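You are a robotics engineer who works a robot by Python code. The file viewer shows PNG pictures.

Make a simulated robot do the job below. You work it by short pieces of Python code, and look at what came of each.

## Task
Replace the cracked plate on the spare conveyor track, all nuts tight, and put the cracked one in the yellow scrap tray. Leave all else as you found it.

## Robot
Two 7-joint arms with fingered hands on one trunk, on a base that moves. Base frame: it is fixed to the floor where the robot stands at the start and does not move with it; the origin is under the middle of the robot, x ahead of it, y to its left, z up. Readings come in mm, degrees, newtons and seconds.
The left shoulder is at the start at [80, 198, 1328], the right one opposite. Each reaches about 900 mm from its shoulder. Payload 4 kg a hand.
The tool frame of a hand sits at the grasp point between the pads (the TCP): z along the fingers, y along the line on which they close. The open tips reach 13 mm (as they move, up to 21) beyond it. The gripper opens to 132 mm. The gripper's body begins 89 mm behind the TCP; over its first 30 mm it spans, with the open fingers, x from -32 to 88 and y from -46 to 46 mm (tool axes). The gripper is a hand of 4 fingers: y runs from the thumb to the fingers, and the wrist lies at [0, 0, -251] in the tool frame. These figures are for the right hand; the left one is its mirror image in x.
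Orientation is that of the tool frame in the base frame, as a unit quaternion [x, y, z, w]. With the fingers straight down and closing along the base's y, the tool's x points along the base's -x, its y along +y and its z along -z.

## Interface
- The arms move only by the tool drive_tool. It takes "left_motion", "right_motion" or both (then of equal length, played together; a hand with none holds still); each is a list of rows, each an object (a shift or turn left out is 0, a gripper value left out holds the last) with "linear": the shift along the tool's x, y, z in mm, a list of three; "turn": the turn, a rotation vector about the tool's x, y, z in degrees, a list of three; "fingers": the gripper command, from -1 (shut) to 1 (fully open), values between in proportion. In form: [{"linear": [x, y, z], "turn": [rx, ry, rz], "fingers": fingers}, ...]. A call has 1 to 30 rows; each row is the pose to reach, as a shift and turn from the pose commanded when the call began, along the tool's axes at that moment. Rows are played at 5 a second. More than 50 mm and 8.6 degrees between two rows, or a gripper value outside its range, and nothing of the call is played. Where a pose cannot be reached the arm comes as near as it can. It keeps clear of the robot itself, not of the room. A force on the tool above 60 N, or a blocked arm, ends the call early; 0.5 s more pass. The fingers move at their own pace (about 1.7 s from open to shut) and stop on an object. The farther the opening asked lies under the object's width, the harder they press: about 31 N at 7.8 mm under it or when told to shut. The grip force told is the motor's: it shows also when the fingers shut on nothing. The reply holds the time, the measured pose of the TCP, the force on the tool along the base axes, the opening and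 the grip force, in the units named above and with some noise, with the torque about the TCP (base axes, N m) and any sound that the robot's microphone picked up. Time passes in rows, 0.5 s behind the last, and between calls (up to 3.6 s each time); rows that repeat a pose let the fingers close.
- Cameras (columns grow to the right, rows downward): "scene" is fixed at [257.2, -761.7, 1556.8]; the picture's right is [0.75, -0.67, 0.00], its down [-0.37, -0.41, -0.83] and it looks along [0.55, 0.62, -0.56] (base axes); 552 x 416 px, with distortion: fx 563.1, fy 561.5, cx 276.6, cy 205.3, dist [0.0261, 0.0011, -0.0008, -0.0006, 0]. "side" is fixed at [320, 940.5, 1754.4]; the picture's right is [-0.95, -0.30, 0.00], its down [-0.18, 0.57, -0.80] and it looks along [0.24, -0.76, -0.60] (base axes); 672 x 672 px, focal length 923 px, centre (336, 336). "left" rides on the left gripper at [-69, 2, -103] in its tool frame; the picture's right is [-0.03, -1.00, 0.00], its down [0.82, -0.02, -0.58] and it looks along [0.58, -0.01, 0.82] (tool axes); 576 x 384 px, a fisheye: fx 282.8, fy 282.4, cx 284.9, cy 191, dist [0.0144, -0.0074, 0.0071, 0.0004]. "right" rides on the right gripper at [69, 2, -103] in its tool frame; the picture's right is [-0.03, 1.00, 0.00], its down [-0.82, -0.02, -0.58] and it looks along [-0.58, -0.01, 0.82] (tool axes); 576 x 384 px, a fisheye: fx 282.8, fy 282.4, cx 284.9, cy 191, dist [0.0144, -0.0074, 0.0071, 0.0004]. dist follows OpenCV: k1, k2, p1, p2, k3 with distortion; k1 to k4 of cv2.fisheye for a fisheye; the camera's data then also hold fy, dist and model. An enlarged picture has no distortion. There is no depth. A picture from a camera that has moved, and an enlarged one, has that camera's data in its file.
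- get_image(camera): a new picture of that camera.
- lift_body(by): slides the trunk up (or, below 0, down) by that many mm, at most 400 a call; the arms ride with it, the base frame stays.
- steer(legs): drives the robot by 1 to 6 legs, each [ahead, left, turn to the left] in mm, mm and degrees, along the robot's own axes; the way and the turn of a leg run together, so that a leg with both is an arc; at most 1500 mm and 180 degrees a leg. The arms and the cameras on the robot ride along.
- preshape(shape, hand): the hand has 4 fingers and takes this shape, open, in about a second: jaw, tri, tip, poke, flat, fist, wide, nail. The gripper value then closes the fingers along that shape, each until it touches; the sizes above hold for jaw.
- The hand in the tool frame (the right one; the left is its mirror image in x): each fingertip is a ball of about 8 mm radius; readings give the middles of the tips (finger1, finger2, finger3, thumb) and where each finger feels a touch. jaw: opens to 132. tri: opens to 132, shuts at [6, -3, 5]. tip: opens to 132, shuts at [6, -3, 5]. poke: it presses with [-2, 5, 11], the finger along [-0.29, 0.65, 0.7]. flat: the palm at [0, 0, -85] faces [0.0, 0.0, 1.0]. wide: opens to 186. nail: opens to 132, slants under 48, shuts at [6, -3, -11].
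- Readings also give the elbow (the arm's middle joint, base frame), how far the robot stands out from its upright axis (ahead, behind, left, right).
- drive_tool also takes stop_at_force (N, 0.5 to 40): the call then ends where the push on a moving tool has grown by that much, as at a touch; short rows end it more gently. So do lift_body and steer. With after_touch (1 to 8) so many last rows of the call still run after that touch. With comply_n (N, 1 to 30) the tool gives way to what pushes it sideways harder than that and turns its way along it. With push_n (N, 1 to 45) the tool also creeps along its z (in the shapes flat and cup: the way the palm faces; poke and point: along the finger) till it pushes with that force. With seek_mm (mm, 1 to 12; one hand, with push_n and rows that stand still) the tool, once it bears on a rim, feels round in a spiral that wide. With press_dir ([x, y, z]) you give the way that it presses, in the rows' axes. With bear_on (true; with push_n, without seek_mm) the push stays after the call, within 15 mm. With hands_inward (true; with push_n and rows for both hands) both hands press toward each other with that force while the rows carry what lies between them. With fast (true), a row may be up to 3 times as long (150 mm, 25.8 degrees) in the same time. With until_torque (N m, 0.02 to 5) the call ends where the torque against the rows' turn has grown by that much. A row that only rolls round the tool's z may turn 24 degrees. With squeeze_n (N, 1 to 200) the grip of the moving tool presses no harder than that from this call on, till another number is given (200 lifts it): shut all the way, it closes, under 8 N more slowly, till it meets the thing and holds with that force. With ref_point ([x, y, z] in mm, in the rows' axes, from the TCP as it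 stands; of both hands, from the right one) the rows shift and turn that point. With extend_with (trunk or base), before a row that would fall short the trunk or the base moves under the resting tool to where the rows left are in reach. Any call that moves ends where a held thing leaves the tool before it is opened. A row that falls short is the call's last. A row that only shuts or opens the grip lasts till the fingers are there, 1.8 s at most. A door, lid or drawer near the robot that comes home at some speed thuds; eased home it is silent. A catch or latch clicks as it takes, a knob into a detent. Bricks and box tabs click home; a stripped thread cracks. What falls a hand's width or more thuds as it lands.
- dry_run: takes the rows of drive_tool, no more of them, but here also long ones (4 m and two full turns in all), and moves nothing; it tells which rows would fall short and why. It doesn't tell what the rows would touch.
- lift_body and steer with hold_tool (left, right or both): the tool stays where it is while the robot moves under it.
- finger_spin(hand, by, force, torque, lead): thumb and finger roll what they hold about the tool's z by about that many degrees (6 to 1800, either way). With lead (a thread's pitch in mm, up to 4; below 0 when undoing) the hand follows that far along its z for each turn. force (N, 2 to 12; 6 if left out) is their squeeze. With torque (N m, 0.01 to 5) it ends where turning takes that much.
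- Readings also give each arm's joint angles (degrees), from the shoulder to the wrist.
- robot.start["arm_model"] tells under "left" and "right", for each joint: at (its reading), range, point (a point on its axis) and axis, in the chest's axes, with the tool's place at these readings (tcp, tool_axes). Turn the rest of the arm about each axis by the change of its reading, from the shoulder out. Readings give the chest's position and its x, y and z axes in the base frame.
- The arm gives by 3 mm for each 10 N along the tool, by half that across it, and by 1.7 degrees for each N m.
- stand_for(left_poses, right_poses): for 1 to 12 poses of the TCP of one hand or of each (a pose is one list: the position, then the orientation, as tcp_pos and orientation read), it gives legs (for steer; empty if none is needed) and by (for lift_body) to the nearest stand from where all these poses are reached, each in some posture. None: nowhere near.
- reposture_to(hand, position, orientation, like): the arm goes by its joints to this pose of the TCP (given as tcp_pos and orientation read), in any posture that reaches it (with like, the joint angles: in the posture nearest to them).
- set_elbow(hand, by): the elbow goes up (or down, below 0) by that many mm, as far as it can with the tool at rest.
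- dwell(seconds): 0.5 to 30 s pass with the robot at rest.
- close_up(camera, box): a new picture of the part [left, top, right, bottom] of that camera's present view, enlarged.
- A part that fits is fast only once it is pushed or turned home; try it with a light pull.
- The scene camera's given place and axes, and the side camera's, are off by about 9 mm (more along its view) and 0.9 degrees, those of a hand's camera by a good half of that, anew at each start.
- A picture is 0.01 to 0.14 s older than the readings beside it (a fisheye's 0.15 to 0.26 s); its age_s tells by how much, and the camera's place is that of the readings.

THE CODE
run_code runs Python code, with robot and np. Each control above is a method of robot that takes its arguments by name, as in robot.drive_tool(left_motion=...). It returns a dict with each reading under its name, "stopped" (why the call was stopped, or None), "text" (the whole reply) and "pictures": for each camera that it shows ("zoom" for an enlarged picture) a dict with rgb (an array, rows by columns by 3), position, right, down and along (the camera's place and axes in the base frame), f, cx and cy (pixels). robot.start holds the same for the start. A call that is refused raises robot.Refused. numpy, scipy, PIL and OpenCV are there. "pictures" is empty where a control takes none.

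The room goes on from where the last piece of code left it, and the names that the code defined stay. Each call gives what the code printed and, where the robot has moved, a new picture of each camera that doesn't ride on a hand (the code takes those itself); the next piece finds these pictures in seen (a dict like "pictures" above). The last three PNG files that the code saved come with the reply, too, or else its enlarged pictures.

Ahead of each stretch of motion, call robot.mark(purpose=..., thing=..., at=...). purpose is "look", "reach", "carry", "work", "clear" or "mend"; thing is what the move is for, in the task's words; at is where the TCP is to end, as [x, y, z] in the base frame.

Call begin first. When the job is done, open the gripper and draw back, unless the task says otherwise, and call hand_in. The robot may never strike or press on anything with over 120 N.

Request:
begin()

```text
The code runs in /workdir/runs/start0.
t: 0.0
left_tcp_pos: [457.5, -34.4, 992.6]
left_orientation: [0.0, 1.0, 0.0, 0.0]
left_contact_force: [-0.5, -0.5, -0.3]
left_ft_torque: [0.01, -0.04, 0.03]
left_finger_gap: 132.0
left_grasp_force: 0.0
left_shape: jaw
left_fingertips: [[-18.3, 73.6, 4.8], [18.4, 74.2, 4.4], [18.0, -74.4, 5.7], [-18.2, -74.0, 4.8]]
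left_joint angles: [-31.7, -4.7, 73.6, 49.1, 106.3, 163.3, -131.9]
left_elbow: [211.3, 114.1, 1131.1]
right_tcp_pos: [352.7, -396.7, 991.5]
right_orientation: [0.001, 1.0, 0.0, 0.001]
right_contact_force: [-0.1, -0.2, -0.1]
right_ft_torque: [-0.03, -0.04, -0.02]
right_finger_gap: 131.6
right_grasp_force: 0.1
right_shape: jaw
right_fingertips: [[17.9, 73.8, 4.3], [-17.7, 74.4, 5.5], [-17.5, -74.4, 5.6], [17.7, -74.1, 4.4]]
right_joint angles: [36.1, -40.5, 95.2, 63.4, 105.9, 163.9, -20.3]
right_elbow: [120.2, -229.1, 1132.7]
trunk travel left (down, up): [-737.0, 103.0]
robot x, y, heading: [-0.4, -1.0, 0.2]
stands out: [553.0, 275.0, 290.0, 479.0]
chest position: [2.4, -1.7, 1327.8]
chest axes: [[1.0, 0.0, -0.0016], [0.0, 1.0, 0.001], [0.0016, -0.001, 1.0]]
at 0 s; pictures: scene, side
```

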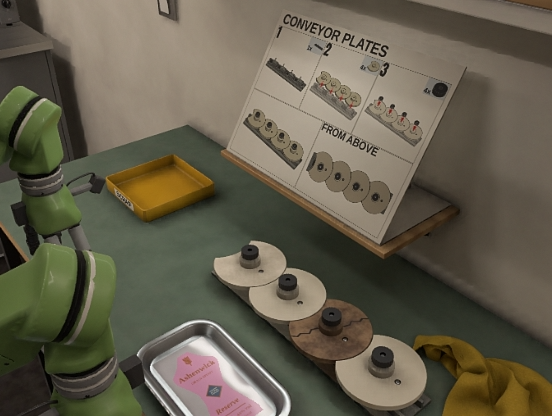

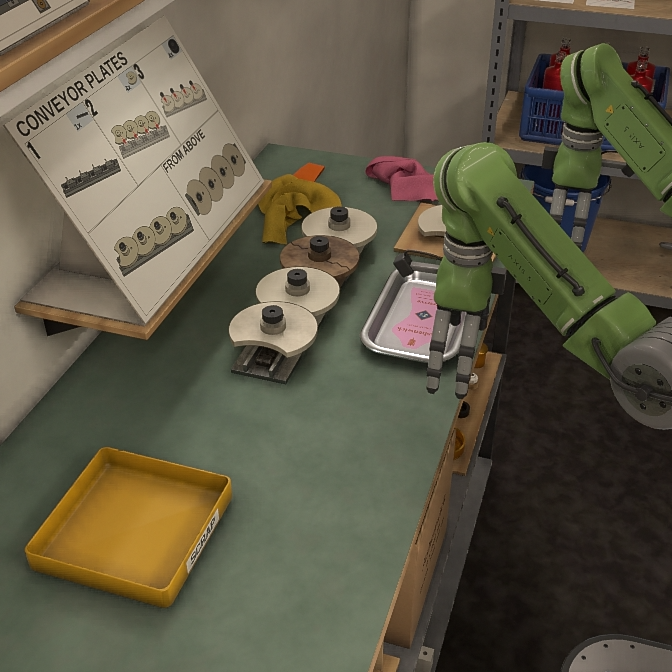

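```python
from PIL import Image
import cv2, json
print(robot.start.keys())
def save(p,name):
    Image.fromarray(np.asarray(p['rgb']).astype(np.uint8)).save(name)
def zoom(cam,box,name=None):
    r=robot.close_up(camera=cam,box=box)
    p=r['pictures']['zoom']
    if name: save(p,name)
    return p
z1=zoom('scene',[215,0,475,260],'z1.png')
z2=zoom('scene',[200,220,440,416],'z2.png')
z3=zoom('side',[210,180,410,400],'z3.png')
print({k:(v if k!='rgb' else v.shape) for k,v in z1.items()})
print(robot.start['arm_model'])
```

```text
dict_keys(['stopped', 'text', 't', 'left_tcp_pos', 'left_orientation', 'left_contact_force', 'left_ft_torque', 'left_finger_gap', 'left_grasp_force', 'left_shape', 'left_fingertips', 'left_joint angles', 'left_elbow', 'right_tcp_pos', 'right_orientation', 'right_contact_force', 'right_ft_torque', 'right_finger_gap', 'right_grasp_force', 'right_shape', 'right_fingertips', 'right_joint angles', 'right_elbow', 'trunk travel left (down, up)', 'robot x, y, heading', 'stands out', 'chest position', 'chest axes', 'pictures', 'arm_model'])
{'position': array([ 257.2, -761.7, 1556.8]), 'right': array([ 0.7457, -0.6663,  0.    ]), 'down': array([-0.3708, -0.4149, -0.8309]), 'along': array([ 0.5536,  0.6196, -0.5565]), 'f': 904.3, 'cx': 166.5, 'cy': 329.0, 'age_s': 0.044, 'rgb': (417, 552, 3)}
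{'left': {'at': [-31.73, -4.73, 73.62, 49.08, 106.31, 163.33, -131.94], 'range': [[-107.0, 107.0], [-66.0, 124.0], [-26.0, 95.0], [2.0, 147.0], [-164.0, 164.0], [-164.0, 164.0], [-172.0, 172.0]], 'point': [[77.7, 198.9, 100.1], [77.9, 198.8, 0.1], [66.4, 205.9, -167.3], [210.7, 116.7, -193.9], [298.4, 62.5, -179.7], [454.1, -33.8, -82.1], [454.2, -33.9, -152.1]], 'axis': [[-0.0016, 0.001, 1.0], [-0.526, -0.8505, 0.0], [-0.526, -0.8505, 0.0], [-0.526, -0.8505, 0.0], [-0.7504, 0.4641, -0.4706], [-0.5801, 0.6447, 0.4979], [-0.0025, 0.0013, 1.0]], 'slides': [False, False, False, False, False, False, False], 'tcp': [454.7, -34.2, -333.4], 'tool_axes': [[-1.0, -0.0001, -0.0025], [-0.0001, 1.0, -0.0013], [0.0025, -0.0013, -1.0]]}, 'right': {'at': [36.14, -40.51, 95.19, 63.45, 105.85, 163.87, -20.3], 'range': [[-107.0, 107.0], [-66.0, 124.0], [-26.0, 95.0], [2.0, 147.0], [-164.0, 164.0], [-164.0, 164.0], [-172.0, 172.0]], 'point': [[77.7, -196.1, 100.5], [77.9, -196.2, 0.5], [-10.0, -132.0, -127.4], [117.6, -225.2, -194.8], [200.8, -286.0, -180.4], [348.4, -393.8, -82.2], [348.6, -393.9, -152.2]], 'axis': [[0.0016, -0.001, -1.0], [-0.5898, -0.8076, -0.0002], [-0.5898, -0.8076, -0.0002], [-0.5898, -0.8076, -0.0002], [0.7115, -0.5197, 0.4731], [0.8136, -0.3012, -0.4973], [0.003, -0.0015, -1.0]], 'slides': [False, False, False, False, False, False, False], 'tcp': [349.2, -394.2, -333.6], 'tool_axes': [[-1.0, 0.0001, -0.003], [0.0001, 1.0, -0.0015], [0.003, -0.0015, -1.0]]}}
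at 0 s; pictures: z1.png, z2.png, z3.png
```

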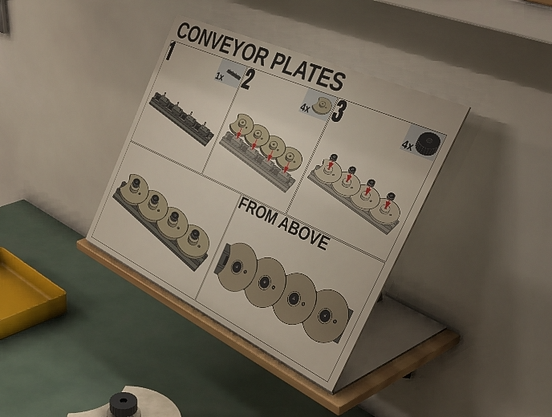

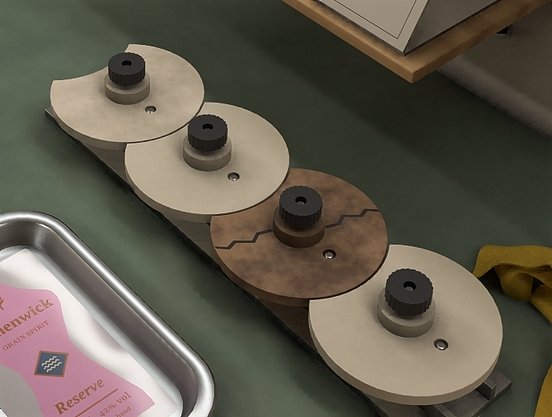

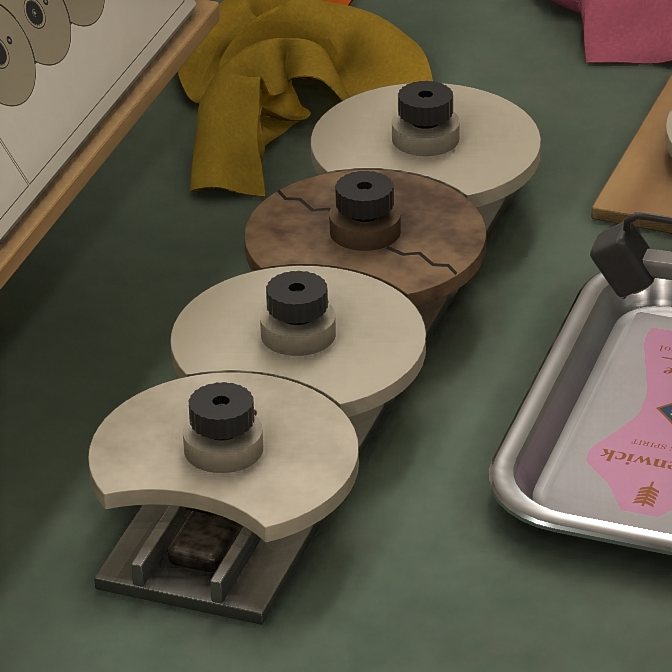

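```python
z1=zoom('scene',[300,45,390,130],'z1.png')
z2=zoom('scene',[295,120,410,220],'z2.png')
z3=zoom('side',[95,50,225,180],'z3.png')
```

```text
at 0 s; pictures: z1.png, z2.png, z3.png
```

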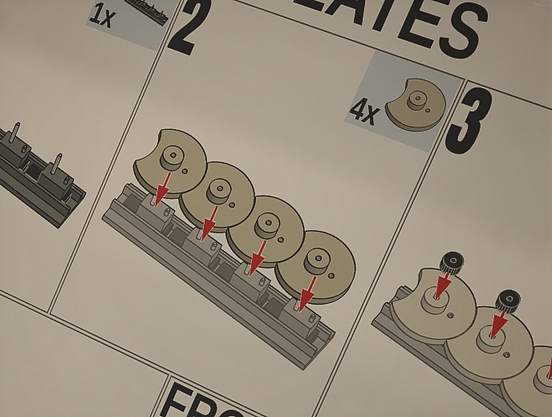

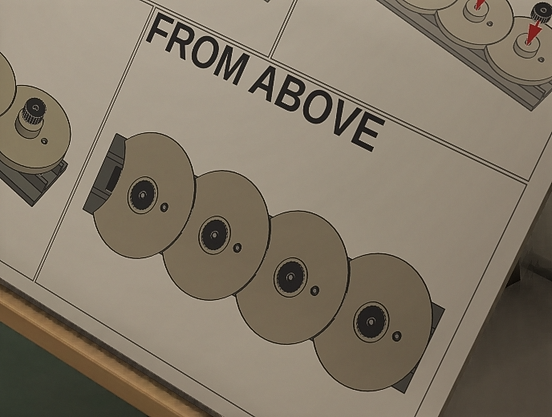

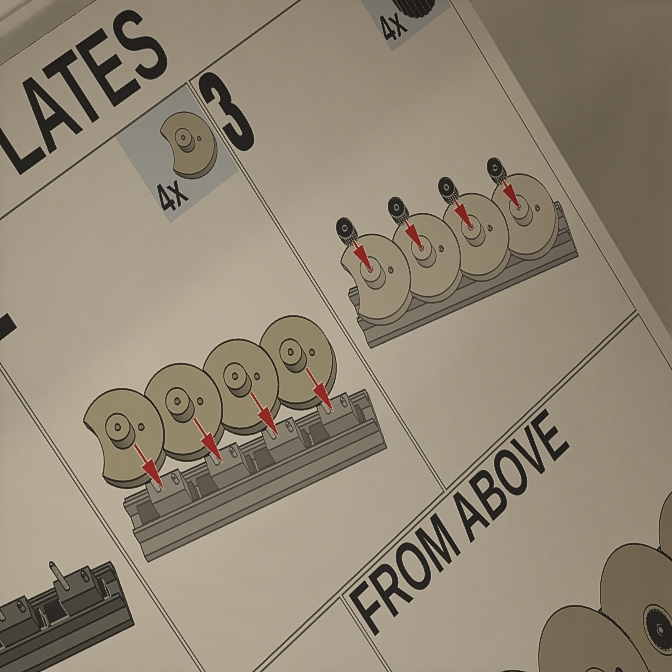

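```python
z1=zoom('side',[360,150,510,300],'z1.png')
z2=zoom('side',[100,130,260,290],'z2.png')
z3=zoom('side',[350,250,530,480],'z3.png')
```

```text
at 0 s; pictures: z1.png, z2.png, z3.png
```

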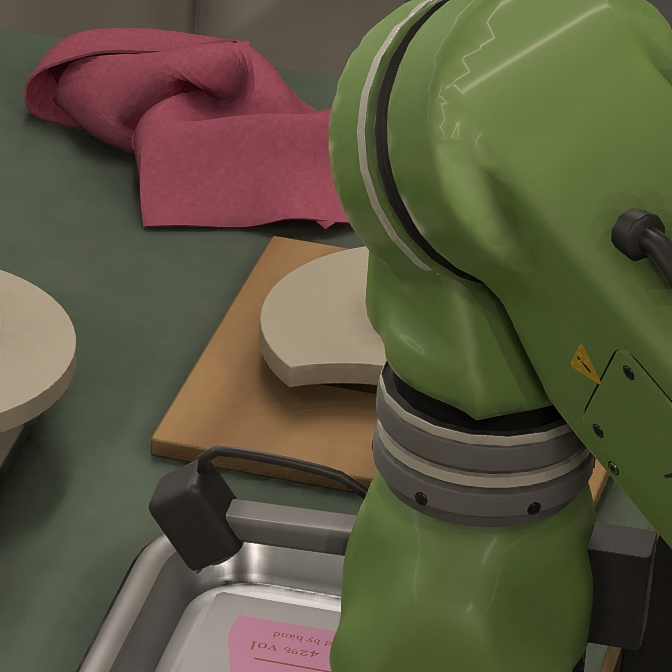

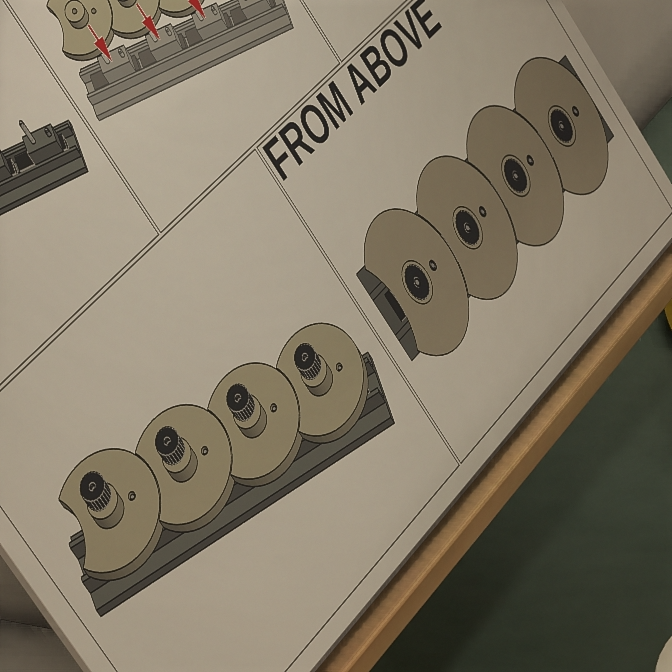

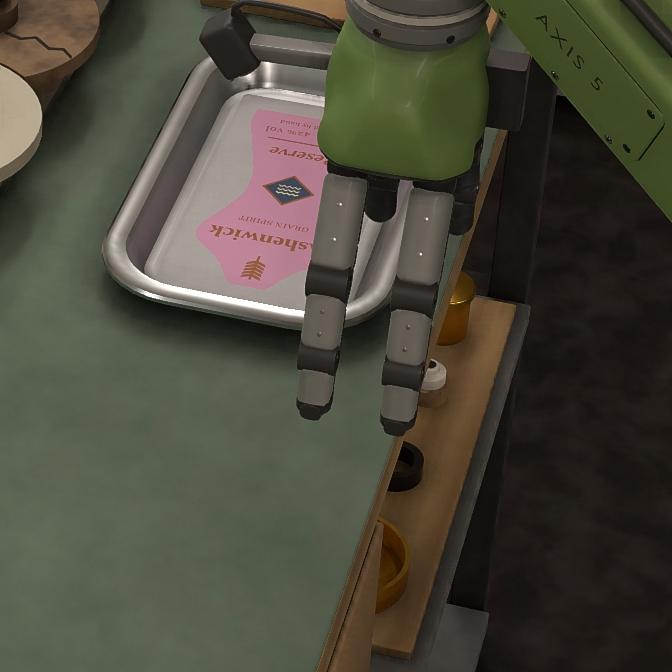

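```python
pl=robot.get_image(camera='left')['pictures']['left']
pr=robot.get_image(camera='right')['pictures']['right']
def up(p,name,s=2):
    im=Image.fromarray(np.asarray(p['rgb']).astype(np.uint8)); im=im.resize((im.width*s,im.height*s),Image.LANCZOS); im.save(name)
up(pl,'l.png');up(pr,'r.png')
for p in (pl,pr): print({k:(v if k!='rgb' else v.shape) for k,v in p.items()})
S0=robot.start['pictures']
for p in S0.values(): print({k:(v if k!='rgb' else v.shape) for k,v in p.items()})
```

```text
{'position': array([ 528.3,  -34.4, 1094.3]), 'right': array([ 2.500e-02, -9.997e-01, -1.000e-04]), 'down': array([-0.8153, -0.0204,  0.5786]), 'along': array([-0.5785, -0.0144, -0.8155]), 'f': 282.8, 'cx': 284.9, 'cy': 191.0, 'fy': 282.4, 'dist': array([ 0.0144, -0.0074,  0.0071,  0.0004]), 'model': 'fisheye', 'age_s': 0.203, 'rgb': (384, 576, 3)}
{'position': array([ 282.3, -393.7, 1095.9]), 'right': array([2.390e-02, 9.997e-01, 9.000e-04]), 'down': array([ 0.8166, -0.02  ,  0.5769]), 'along': array([ 0.5767, -0.0131, -0.8168]), 'f': 282.8, 'cx': 284.9, 'cy': 191.0, 'fy': 282.4, 'dist': array([ 0.0144, -0.0074,  0.0071,  0.0004]), 'model': 'fisheye', 'age_s': 0.2, 'rgb': (384, 576, 3)}
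{'position': array([ 257.2, -761.7, 1556.8]), 'right': array([ 0.7457, -0.6663,  0.    ]), 'down': array([-0.3708, -0.4149, -0.8309]), 'along': array([ 0.5536,  0.6196, -0.5565]), 'f': 563.1, 'cx': 276.6, 'cy': 205.3, 'fy': 561.5, 'dist': array([ 0.0261,  0.0011, -0.0008, -0.0006,  0.    ]), 'model': 'radial', 'age_s': 0.044, 'rgb': (416, 552, 3)}
{'position': array([ 282.3, -393.7, 1095.9]), 'right': array([2.390e-02, 9.997e-01, 9.000e-04]), 'down': array([ 0.8166, -0.02  ,  0.5769]), 'along': array([ 0.5767, -0.0131, -0.8168]), 'f': 282.8, 'cx': 284.9, 'cy': 191.0, 'fy': 282.4, 'dist': array([ 0.0144, -0.0074,  0.0071,  0.0004]), 'model': 'fisheye', 'age_s': 0.2, 'rgb': (384, 576, 3)}
{'position': array([ 528.3,  -34.4, 1094.3]), 'right': array([ 2.500e-02, -9.997e-01, -1.000e-04]), 'down': array([-0.8153, -0.0204,  0.5786]), 'along': array([-0.5785, -0.0144, -0.8155]), 'f': 282.8, 'cx': 284.9, 'cy': 191.0, 'fy': 282.4, 'dist': array([ 0.0144, -0.0074,  0.0071,  0.0004]), 'model': 'fisheye', 'age_s': 0.203, 'rgb': (384, 576, 3)}
{'position': array([ 320. ,  940.5, 1754.4]), 'right': array([-0.9548, -0.2973,  0.    ]), 'down': array([-0.1789,  0.5746, -0.7987]), 'along': array([ 0.2375, -0.7625, -0.6018]), 'f': 923.2, 'cx': 336.0, 'cy': 336.0, 'age_s': 0.07, 'rgb': (672, 672, 3)}
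at 0 s; pictures: l.png, r.png
```

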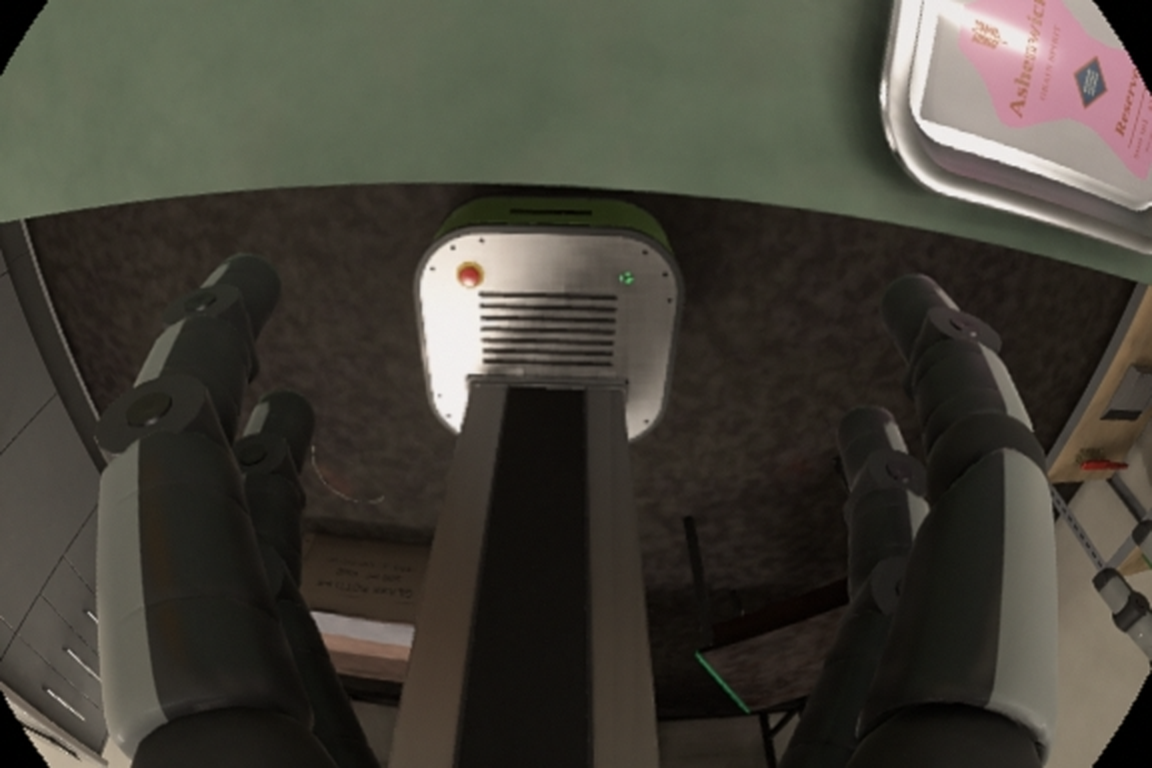

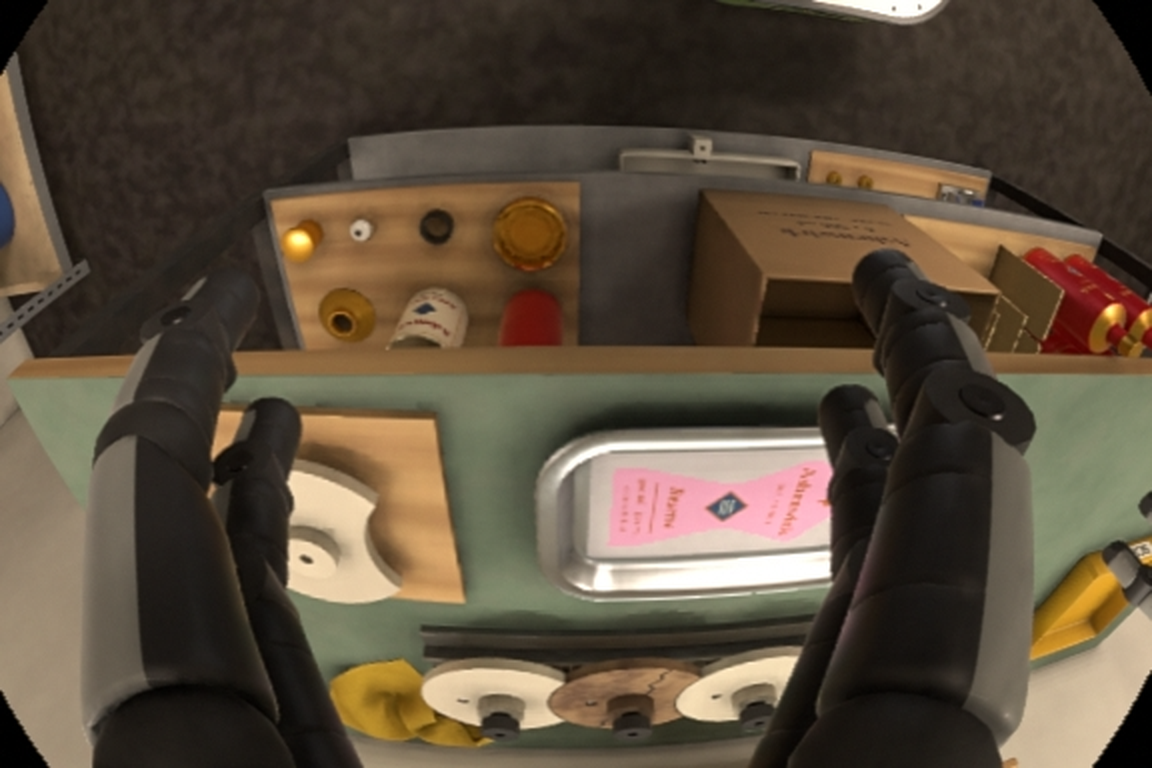

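```python
from scipy.spatial.transform import Rotation as Rot
from scipy.optimize import least_squares
np.set_printoptions(precision=2,suppress=True,linewidth=160)
def ray(p,u,v):
    fx=p['f']; fy=p.get('fy',fx)
    K=np.array([[fx,0,p['cx']],[0,fy,p['cy']],[0,0,1.]])
    pt=np.array([[[u,v]]],float)
    m=p.get('model')
    if m=='fisheye': x,y=cv2.fisheye.undistortPoints(pt,K,np.array(p['dist'],float))[0,0]
    elif m=='radial': x,y=cv2.undistortPoints(pt,K,np.array(p['dist'],float))[0,0]
    else: x,y=(u-p['cx'])/fx,(v-p['cy'])/fy
    d=x*np.array(p['right'])+y*np.array(p['down'])+np.array(p['along'])
    return np.array(p['position'],float),d/np.linalg.norm(d)
def proj(p,X):
    X=np.atleast_2d(np.array(X,float))-np.array(p['position'])
    c=np.stack([X@p['right'],X@p['down'],X@p['along']],1)
    fx=p['f']; fy=p.get('fy',fx)
    K=np.array([[fx,0,p['cx']],[0,fy,p['cy']],[0,0,1.]])
    m=p.get('model')
    if m=='fisheye': return cv2.fisheye.projectPoints(c[None],np.zeros(3),np.zeros(3),K,np.array(p['dist'],float))[0][0]
    if m=='radial': return cv2.projectPoints(c,np.zeros(3),np.zeros(3),K,np.array(p['dist'],float))[0][:,0]
    return np.stack([fx*c[:,0]/c[:,2]+p['cx'],fy*c[:,1]/c[:,2]+p['cy']],1)
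def tri(*obs):
    A=np.zeros((3,3));b=np.zeros(3);rs=[ray(*o) for o in obs]
    for o,d in rs:
        M=np.eye(3)-np.outer(d,d);A+=M;b+=M@o
    X=np.linalg.solve(A,b)
    return X,[round(float(np.linalg.norm(np.cross(X-o,d))),1) for o,d in rs]
def onz(p,u,v,z):
    o,d=ray(p,u,v); return o+d*(z-o[2])/d[2]
A_sc=zoom('scene',[280,280,390,363],'z1.png')
A_si=zoom('side',[265,195,377,307],'z2.png')
A_r=zoom('right',[200,300,410,384],'z3.png')
print({k:(v if k!='rgb' else v.shape) for k,v in A_r.items()})
```

```text
{'position': array([ 282.3, -393.7, 1095.9]), 'right': array([0.02, 1.  , 0.  ]), 'down': array([ 0.82, -0.02,  0.58]), 'along': array([ 0.58, -0.01, -0.82]), 'f': 615.4, 'cx': 226.3, 'cy': -107.2, 'age_s': 0.2, 'rgb': (576, 576, 3)}
at 0 s; pictures: z1.png, z2.png, z3.png
```

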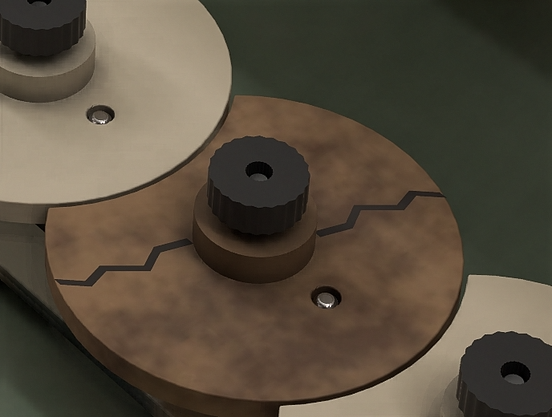

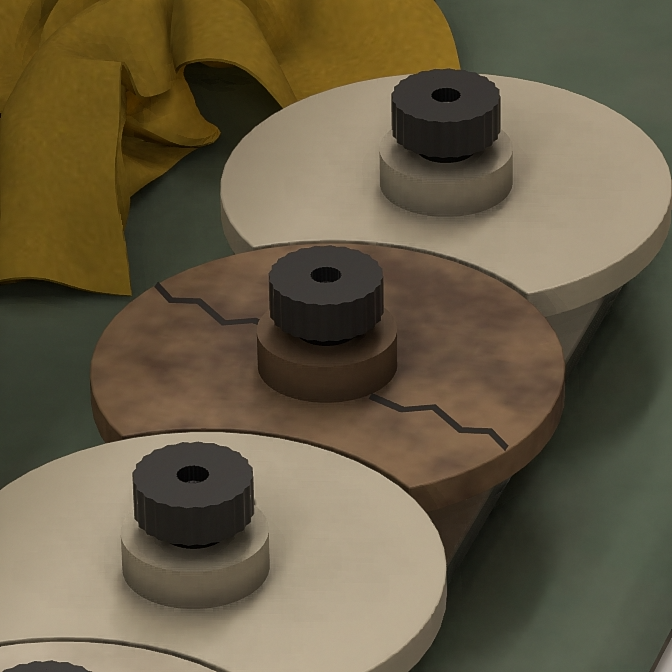

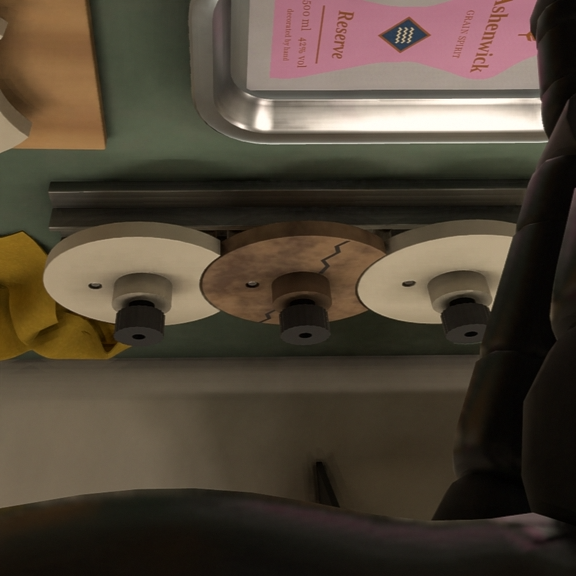

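```python
N3=tri((A_sc,259,171),(A_si,325.5,274.5),(A_r,305,335));print('N3',N3)
print('N3 sc+si',tri((A_sc,259,171),(A_si,325.5,274.5)))
N4=tri((A_sc,515,372),(A_si,446,94.5),(A_r,138.5,336.5));print('N4',N4)
print('N4 sc+si',tri((A_sc,515,372),(A_si,446,94.5)))
N2=tri((A_si,193,474),(A_r,472.5,334));print('N2',N2)
print('pin3',tri((A_sc,326,297),(A_r,252,285)))
print('pin2',tri((A_sc,100,115),(A_r,408,283.5)))
print('corner3a',tri((A_sc,468,275),(A_si,254,246)))
print('corner3b',tri((A_sc,280,406),(A_si,529,294),(A_r,220,238)))
B_sc=zoom('scene',[200,225,330,323],'z1.png')
B_si=zoom('side',[215,270,345,400],'z2.png')
B_r=zoom('right',[90,190,250,310],'z3.png')
```

```text
N3 (array([ 747.06, -350.09,  933.33]), [6.7, 4.8, 4.2])
N3 sc+si (array([ 746.93, -347.06,  931.99]), [5.2, 5.2])
N4 (array([ 742.32, -456.16,  935.31]), [7.5, 6.2, 5.2])
N4 sc+si (array([ 742.78, -452.15,  934.02]), [6.0, 6.0])
N2 (array([ 754.96, -242.99,  932.63]), [0.8, 0.8])
pin3 (array([ 731.4 , -386.71,  912.69]), [0.6, 0.6])
pin2 (array([ 736.78, -282.42,  910.41]), [0.3, 0.3])
corner3a (array([ 786.82, -401.69,  902.34]), [6.2, 6.2])
corner3b (array([ 702.04, -403.59,  900.34]), [5.6, 6.0, 5.8])
at 0 s; pictures: z1.png, z2.png, z3.png
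```

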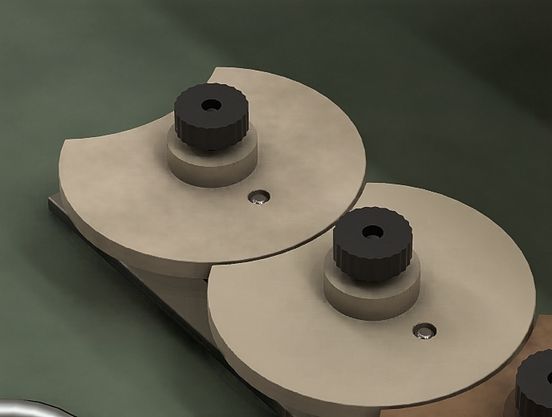

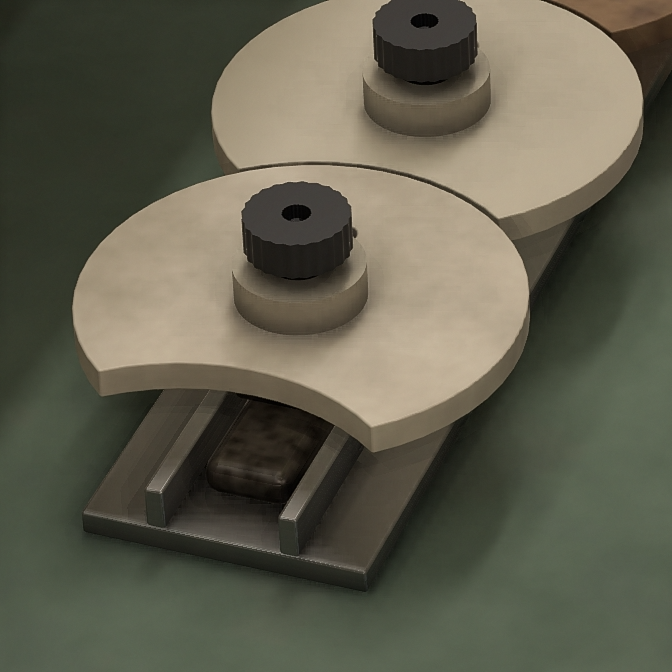

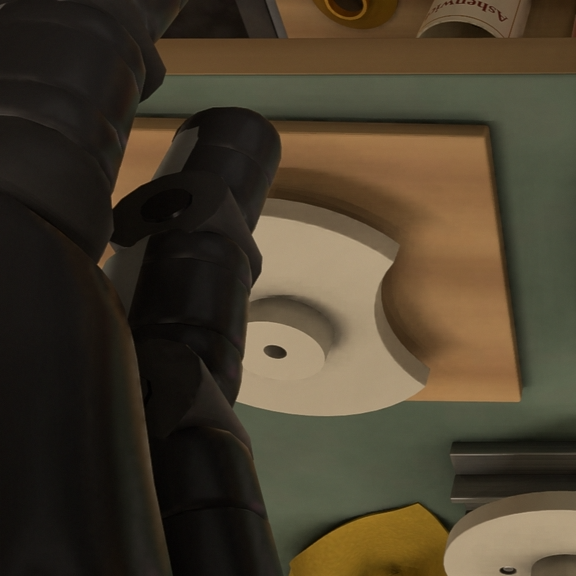

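```python
C_si=zoom('side',[400,320,500,420],'z1.png')
D_si=zoom('side',[520,170,620,270],'z2.png')
E_si=zoom('side',[10,420,250,660],'z3.png')
st=robot.start
def Rq(q): return Rot.from_quat(q).as_matrix()
for h,p in (('left',C_si),('right',D_si)):
    T=np.array(st[h+'_tcp_pos'])+np.array(st[h+'_fingertips'])@Rq(st[h+'_orientation']).T
    print(h,T,proj(p,T))
```

```text
left [[ 475.8   39.2  987.8]
 [ 439.1   39.8  988.2]
 [ 439.5 -108.8  986.9]
 [ 475.7 -108.4  987.8]] [[193.61 455.59]
 [382.48 493.14]
 [521.14  53.15]
 [349.71  20.19]]
right [[ 334.96 -322.86  987.16]
 [ 370.56 -322.34  986.04]
 [ 370.06 -471.13  985.93]
 [ 334.86 -470.76  987.06]] [[332.51 612.58]
 [175.58 593.35]
 [251.19 290.17]
 [395.01 307.75]]
at 0 s; pictures: z1.png, z2.png, z3.png
```

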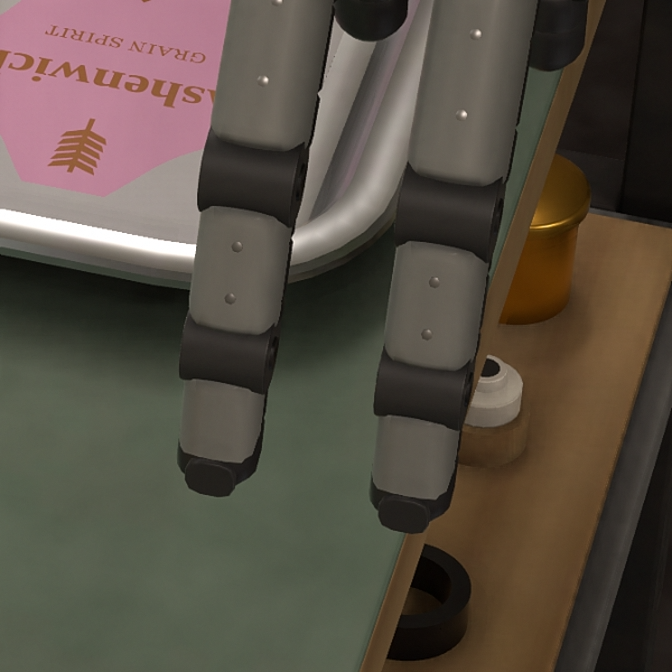

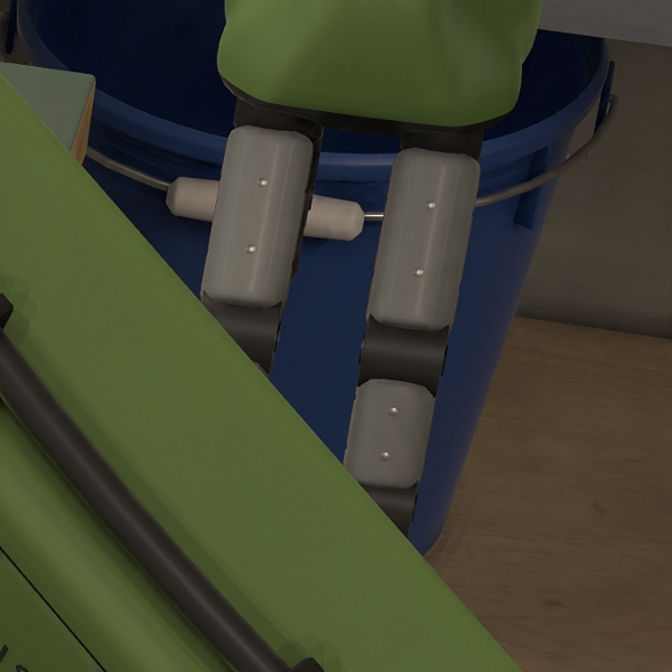

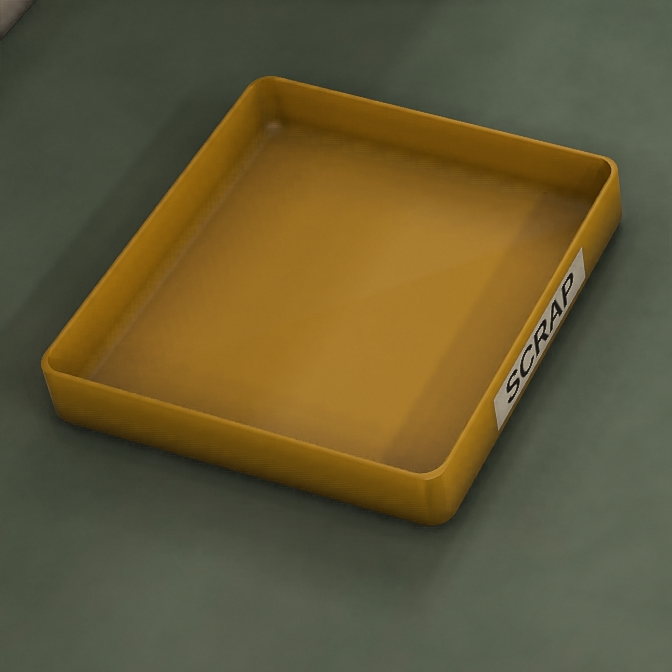

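```python
E_sc=zoom('scene',[95,140,230,242],'z1.png')
F_sc=zoom('scene',[0,140,160,300],'z2.png')
G_sc=zoom('scene',[320,315,454,416],'z3.png')
T=np.array(st['left_tcp_pos'])+np.array(st['left_fingertips'])@Rq(st['left_orientation']).T
print(proj(F_sc,T))
T=np.array(st['right_tcp_pos'])+np.array(st['right_fingertips'])@Rq(st['right_orientation']).T
print(proj(pr,T)*2)
```

```text
[[152.36 263.43]
 [ 94.95 286.4 ]
 [201.17 410.87]
 [260.23 380.25]]
[[877.83 291.63]
 [843.91 409.11]
 [292.24 417.93]
 [251.82 305.32]]
at 0 s; pictures: z1.png, z2.png, z3.png
```

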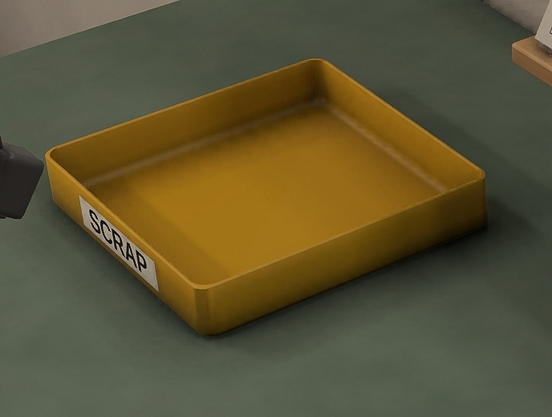

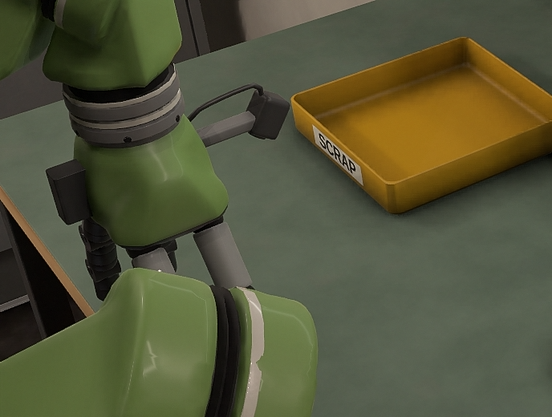

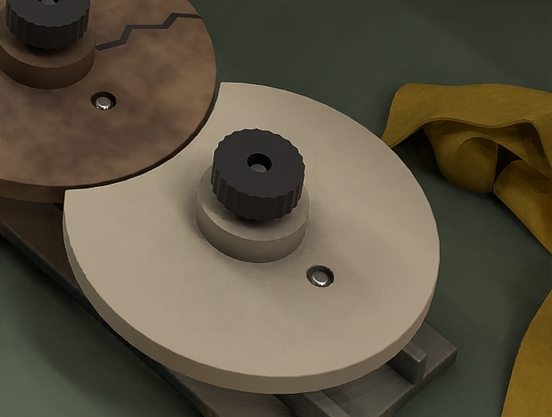

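```python
def corr(p,c):
    q=dict(p); B=np.stack([p['right'],p['down'],p['along']],1).astype(float)
    U,_,Vt=np.linalg.svd(B);B=U@Vt
    q['position']=np.array(p['position'])+B@c[:3]
    B2=B@Rot.from_rotvec(np.radians(c[3:])).as_matrix()
    q['right'],q['down'],q['along']=B2.T
    return q
OBS=[] # (pointname, camname, picture, u, v, sigma px)
def ob(n,c,p,u,v,s=1.0): OBS.append((n,c,p,u,v,s))
ob('N1','scene',B_sc,211,104);ob('N1','side',B_si,296,212.5)
ob('N2','scene',B_sc,372.5,232);ob('N2','side',A_si,193,474);ob('N2','right',A_r,472.5,334)
ob('N3','scene',A_sc,259,171);ob('N3','side',A_si,325.5,274.5);ob('N3','right',A_r,305,335)
ob('N4','scene',G_sc,259,162);ob('N4','side',A_si,446,94.5);ob('N4','right',A_r,138.5,336.5)
ob('P1','scene',B_sc,259,197)
ob('P2','scene',A_sc,100,115);ob('P2','right',A_r,408,283.5)
ob('P3','scene',A_sc,326,297);ob('P3','right',A_r,252,285)
ob('P4','scene',G_sc,320,276);ob('P4','right',A_r,95,286)
ob('H1a','scene',B_sc,216,67,1.5);ob('H1a','side',B_si,101,372,1.5)
ob('H1b','scene',B_sc,65,140,1.5);ob('H1b','side',B_si,372,427,1.5)
ob('H4a','scene',G_sc,220,82,1.5);ob('H4a','side',A_si,254,246,1.5)
ob('H4b','scene',G_sc,65,191,1.5);ob('H4b','side',A_si,529,294,2);ob('H4b','right',A_r,220,238,2)
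ob('L1','scene',E_sc,79,196,1.5);ob('L1','side',E_si,494,401,1.5)
ob('L2','scene',E_sc,156,262,1.5);ob('L2','side',E_si,582,247,1.5)
ob('L3','scene',E_sc,159,292,1.5);ob('L3','side',E_si,585,277,1.5)
ob('R1','scene',B_sc,48,198,2);ob('R1','side',B_si,366,573,2)
ob('T1','scene',E_sc,47,153,3);ob('T1','side',E_si,436,477,3)
ob('T2','scene',E_sc,203,288,3);ob('T2','side',E_si,616,162,3)
ob('T3','scene',E_sc,485,177,3);ob('T3','side',E_si,262,77,3)
ob('T4','scene',E_sc,318,59,3);ob('T4','side',E_si,42,362,3)
KNOWN={}
TL=np.array(st['left_tcp_pos'])+np.array(st['left_fingertips'])@Rq(st['left_orientation']).T
TR=np.array(st['right_tcp_pos'])+np.array(st['right_fingertips'])@Rq(st['right_orientation']).T
KNOWN['lf1']=TL[0];KNOWN['lf2']=TL[1]
ob('lf1','side',C_si,219,452,8);ob('lf2','side',C_si,411,489,8)
ob('lf2','scene',F_sc,106,284,5)
for i,(u,v) in enumerate([(885,283),(848,413),(272,424),(232,298)]):
    KNOWN['rf%d'%i]=TR[i]
CAMS=['scene','side','right','left']
SIG={'scene':[5,5,9,.55,.55,.55],'side':[5,5,9,.55,.55,.55],'right':[3,3,5,.33,.33,.33],'left':[3,3,5,.33,.33,.33]}
SAMEZ=[['P1','P2','P3','P4','H1a','H1b','H4a','H4b'],['T1','T2','T3','T4'],['L1','L2']]
EXTRA=[]
def bundle(verbose=True):
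    names=sorted({o[0] for o in OBS if o[0] not in KNOWN})
    X0=[]
    for n in names:
        oo=[(o[2],o[3],o[4]) for o in OBS if o[0]==n]
        X0.append(tri(*oo)[0] if len(oo)>1 else onz(*oo[0],900))
    x0=np.concatenate([np.zeros(24),np.ravel(X0)])
    def un(x):
        C={c:x[6*i:6*i+6] for i,c in enumerate(CAMS)}
        P=dict(KNOWN);P.update({n:x[24+3*i:27+3*i] for i,n in enumerate(names)})
        return C,P
    def f(x):
        C,P=un(x);r=[];cache={}
        for n,c,p,u,v,s in OBS:
            if id(p) not in cache: cache[id(p)]=corr(p,C[c])
            r+=list((proj(cache[id(p)],P[n])[0]-[u,v])/s)
        for c in CAMS: r+=list(C[c]/SIG[c])
        for g in SAMEZ:
            z=np.array([P[n][2] for n in g]); r+=list((z-z.mean())/0.2)
        for e in EXTRA: r+=list(np.atleast_1d(e(P)))
        return np.array(r)
    s=least_squares(f,x0,loss='soft_l1',f_scale=2)
    C,P=un(s.x)
    cov=np.linalg.inv(s.jac.T@s.jac); sd=np.sqrt(np.diag(cov))
    if verbose:
        for c in CAMS: print(c,C[c])
        for i,n in enumerate(names): print(n,P[n],sd[24+3*i:27+3*i])
        r=f(s.x)
        for i,o in enumerate(OBS):
            if np.abs(r[2*i:2*i+2]).max()>2: print('big',o[0],o[1],r[2*i:2*i+2]*o[5])
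    return C,P
C,P=bundle()
```

```text
scene [  4.47  -1.78 -30.68   0.35  -0.01  -0.81]
side [-4.17 -2.8  13.55 -0.17  0.08  0.44]
right [1.77 0.92 6.2  0.19 0.3  0.16]
left [ 0.  0. -0.  0. -0.  0.]
H1a [801.88 -82.77 898.97] [2.83 2.87 2.32]
H1b [716.96 -80.65 898.97] [2.27 2.56 2.3 ]
H4a [ 793.63 -407.07  899.02] [3.4  3.63 2.33]
H4b [ 707.93 -404.83  898.91] [2.9  3.42 2.31]
L1 [707.23 306.83 876.98] [2.59 3.58 2.68]
L2 [705.57 216.21 877.  ] [2.43 3.21 2.67]
L3 [705.28 216.7  857.57] [2.45 3.2  2.71]
N1 [ 758.34 -134.04  929.8 ] [2.53 2.7  2.22]
N2 [ 755.27 -242.18  929.6 ] [2.7  2.89 2.22]
N3 [ 752.64 -350.49  929.35] [2.95 3.23 2.25]
N4 [ 749.69 -458.56  929.46] [3.27 3.73 2.32]
P1 [ 757.43 -167.58  898.99] [2.69 2.81 2.32]
P2 [ 754.4  -275.72  899.01] [2.87 3.01 2.32]
P3 [ 751.94 -383.62  899.02] [3.12 3.4  2.32]
P4 [ 749.05 -491.9   899.02] [3.42 3.96 2.32]
R1 [715.4  -65.99 856.31] [2.36 2.64 2.44]
T1 [711.46 353.29 883.2 ] [2.83 3.98 2.84]
T2 [708.04 168.6  883.22] [2.54 3.29 2.84]
T3 [891.59 165.07 883.21] [3.72 3.84 2.84]
T4 [896.8  348.28 883.22] [4.   4.46 2.85]
big H4b right [-0.34 16.14]
at 0 s; pictures: none, as the robot has not moved
```

```python
OBS[:]=[o if not(o[0]=='H4b' and o[1]=='right') else (o[0],o[1],o[2],220,254,2) for o in OBS]
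H_si=zoom('side',[385,185,475,275],'z1.png')
I_si=zoom('side',[0,160,290,450],'z2.png')
I_sc=zoom('scene',[205,100,475,304],'z3.png')
```

```text
at 0 s; pictures: z1.png, z2.png, z3.png
```

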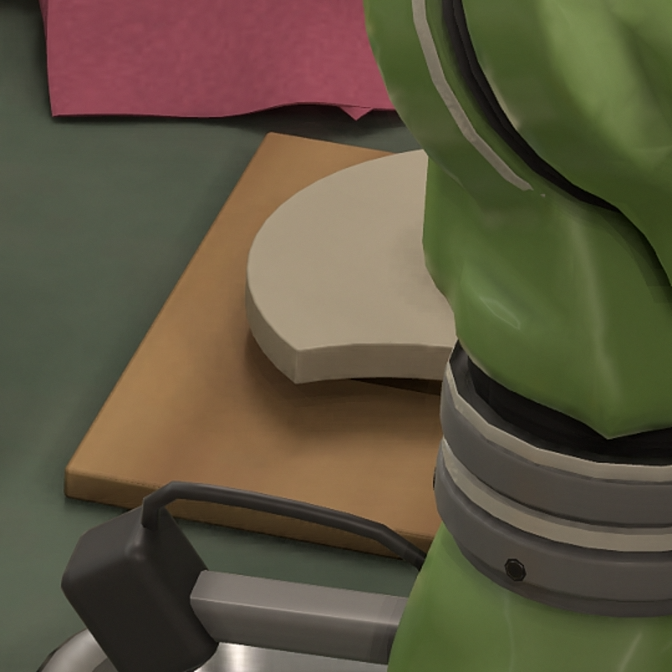

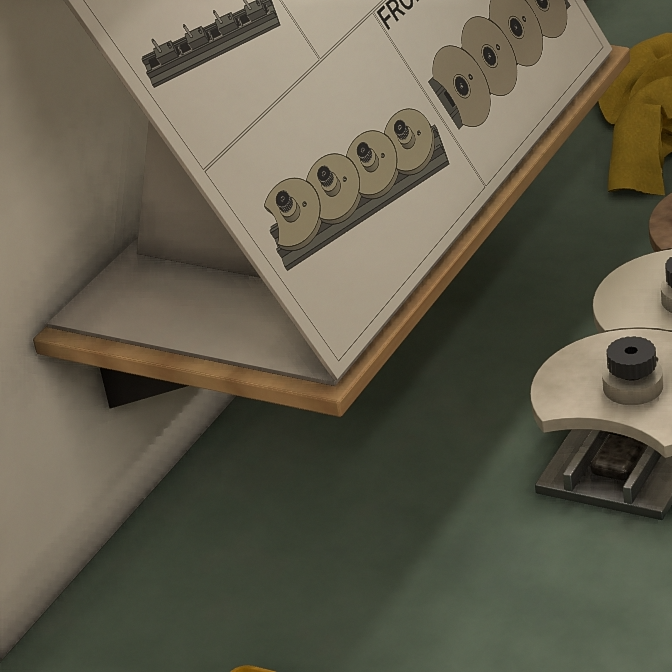

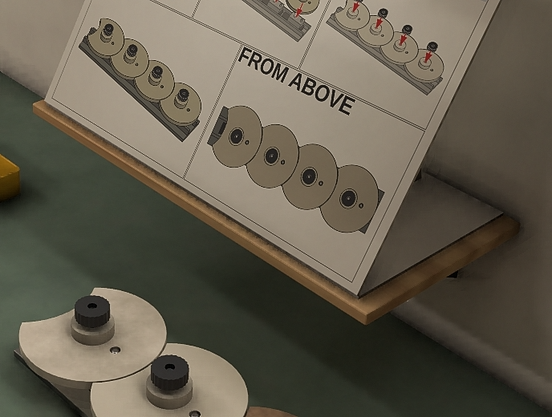

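```python
ob('S1','scene',I_sc,33,103,1.5);ob('S1','side',I_si,341,401,1.5)
ob('S2','scene',I_sc,366,314,1.5);ob('S2','side',I_si,629,48,1.5)
ob('F1','scene',I_sc,236,136,1);ob('F1','side',I_si,461,85,1)
ob('F4','scene',I_sc,347,197,1)
OBS.pop()
ob('F2','scene',I_sc,184,206,1);ob('F2','side',I_si,486,184,1)
ob('B1','side',H_si,67,469,2);ob('B1','right',B_r,521,402,1.5)
ob('SH','side',H_si,298,349,2);ob('SH','right',B_r,426,385,2)
C,P=bundle()
prc=corr(pr,C['right']);plc=corr(pl,C['left']);Brc=corr(B_r,C['right'])
zt=P['R1'][2]-8
print('table z~',zt)
for u,v in [(300,376),(570,374),(800,374),(20,377)]: print('edge',onz(prc,u/2,v/2,zt))
for u,v in [(100,208),(550,183),(1100,270)]: print('edge L',onz(plc,u/2,v/2,zt))
print('base front',onz(plc,275,113,300),onz(plc,275,99,50))
print('board',onz(Brc,488,136,P['B1'][2]),onz(corr(H_si,C['side']),268,132,P['B1'][2]))
print('spare hub',onz(Brc,275,351.5,P['SH'][2]+13),'horn2',onz(Brc,394,262,P['SH'][2]))
```

```text
scene [  4.39  -3.2  -33.54   0.27   0.01  -0.82]
side [-3.17 -0.05 17.91 -0.04  0.05  0.44]
right [1.27 0.2  5.3  0.19 0.26 0.19]
left [-0.  0.  0.  0.  0.  0.]
B1 [ 651.89 -478.6   857.95] [2.84 3.73 2.4 ]
F1 [ 884.15 -181.93 1081.43] [3.44 3.29 2.67]
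F2 [ 856.99 -150.18 1029.02] [3.38 3.61 2.95]
H1a [801.48 -83.49 899.03] [2.96 2.79 2.27]
H1b [716.67 -81.23 899.04] [2.36 2.52 2.25]
H4a [ 793.74 -408.04  899.06] [3.43 3.57 2.28]
H4b [ 708.13 -405.7   898.99] [2.88 3.38 2.26]
L1 [706.37 305.79 877.4 ] [2.57 3.7  2.62]
L2 [704.82 215.37 877.42] [2.45 3.28 2.61]
L3 [704.56 215.79 857.99] [2.48 3.28 2.66]
N1 [ 758.04 -134.57  929.89] [2.63 2.64 2.19]
N2 [ 755.15 -242.78  929.62] [2.77 2.83 2.19]
N3 [ 752.7  -351.24  929.31] [2.97 3.18 2.22]
N4 [ 749.93 -459.54  929.36] [3.24 3.69 2.28]
P1 [ 757.28 -168.16  899.04] [2.79 2.75 2.27]
P2 [ 754.31 -276.45  899.05] [2.93 2.95 2.27]
P3 [ 751.92 -384.55  899.06] [3.14 3.35 2.27]
P4 [ 749.09 -493.07  899.05] [3.39 3.92 2.27]
R1 [715.09 -66.67 856.53] [2.45 2.59 2.4 ]
S1 [ 851.1    75.5  1019.56] [3.22 3.48 2.69]
S2 [ 842.23 -371.67 1019.52] [3.66 3.62 2.6 ]
SH [ 603.2  -513.44  879.91] [2.73 3.92 2.39]
T1 [710.54 352.13 883.54] [2.8  4.12 2.78]
T2 [707.37 167.85 883.56] [2.58 3.34 2.77]
T3 [890.66 164.02 883.55] [3.87 3.82 2.78]
T4 [895.5  346.91 883.56] [4.06 4.52 2.78]
big F2 scene [  2.49 -22.95]
table z~ 848.5288521681887
edge [ 447.65 -546.02  848.53]
edge [ 450.99 -394.8   848.53]
edge [ 454.29 -268.12  848.53]
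edge [ 439.61 -810.33  848.53]
edge L [466.54 226.2  848.53]
edge L [461.35 -27.33 848.53]
edge L [ 450.62 -376.34  848.53]
base front [245.73 -12.28 300.  ] [213.94  -4.7   50.  ]
board [ 472.17 -467.12  857.95] [ 642.28 -657.23  857.95]
spare hub [ 557.39 -564.07  892.91] horn2 [ 518.65 -508.61  879.91]
at 0 s; pictures: none, as the robot has not moved
```

```python
OBS[:]=[o for o in OBS if o[0]!='F2']
J_si=zoom('side',[372,372,672,672],'z1.png')
J_l=zoom('left',[195,85,355,225],'z2.png')
J_r=zoom('right',[110,0,500,190],'z3.png')
```

```text
at 0 s; pictures: z1.png, z2.png, z3.png
```

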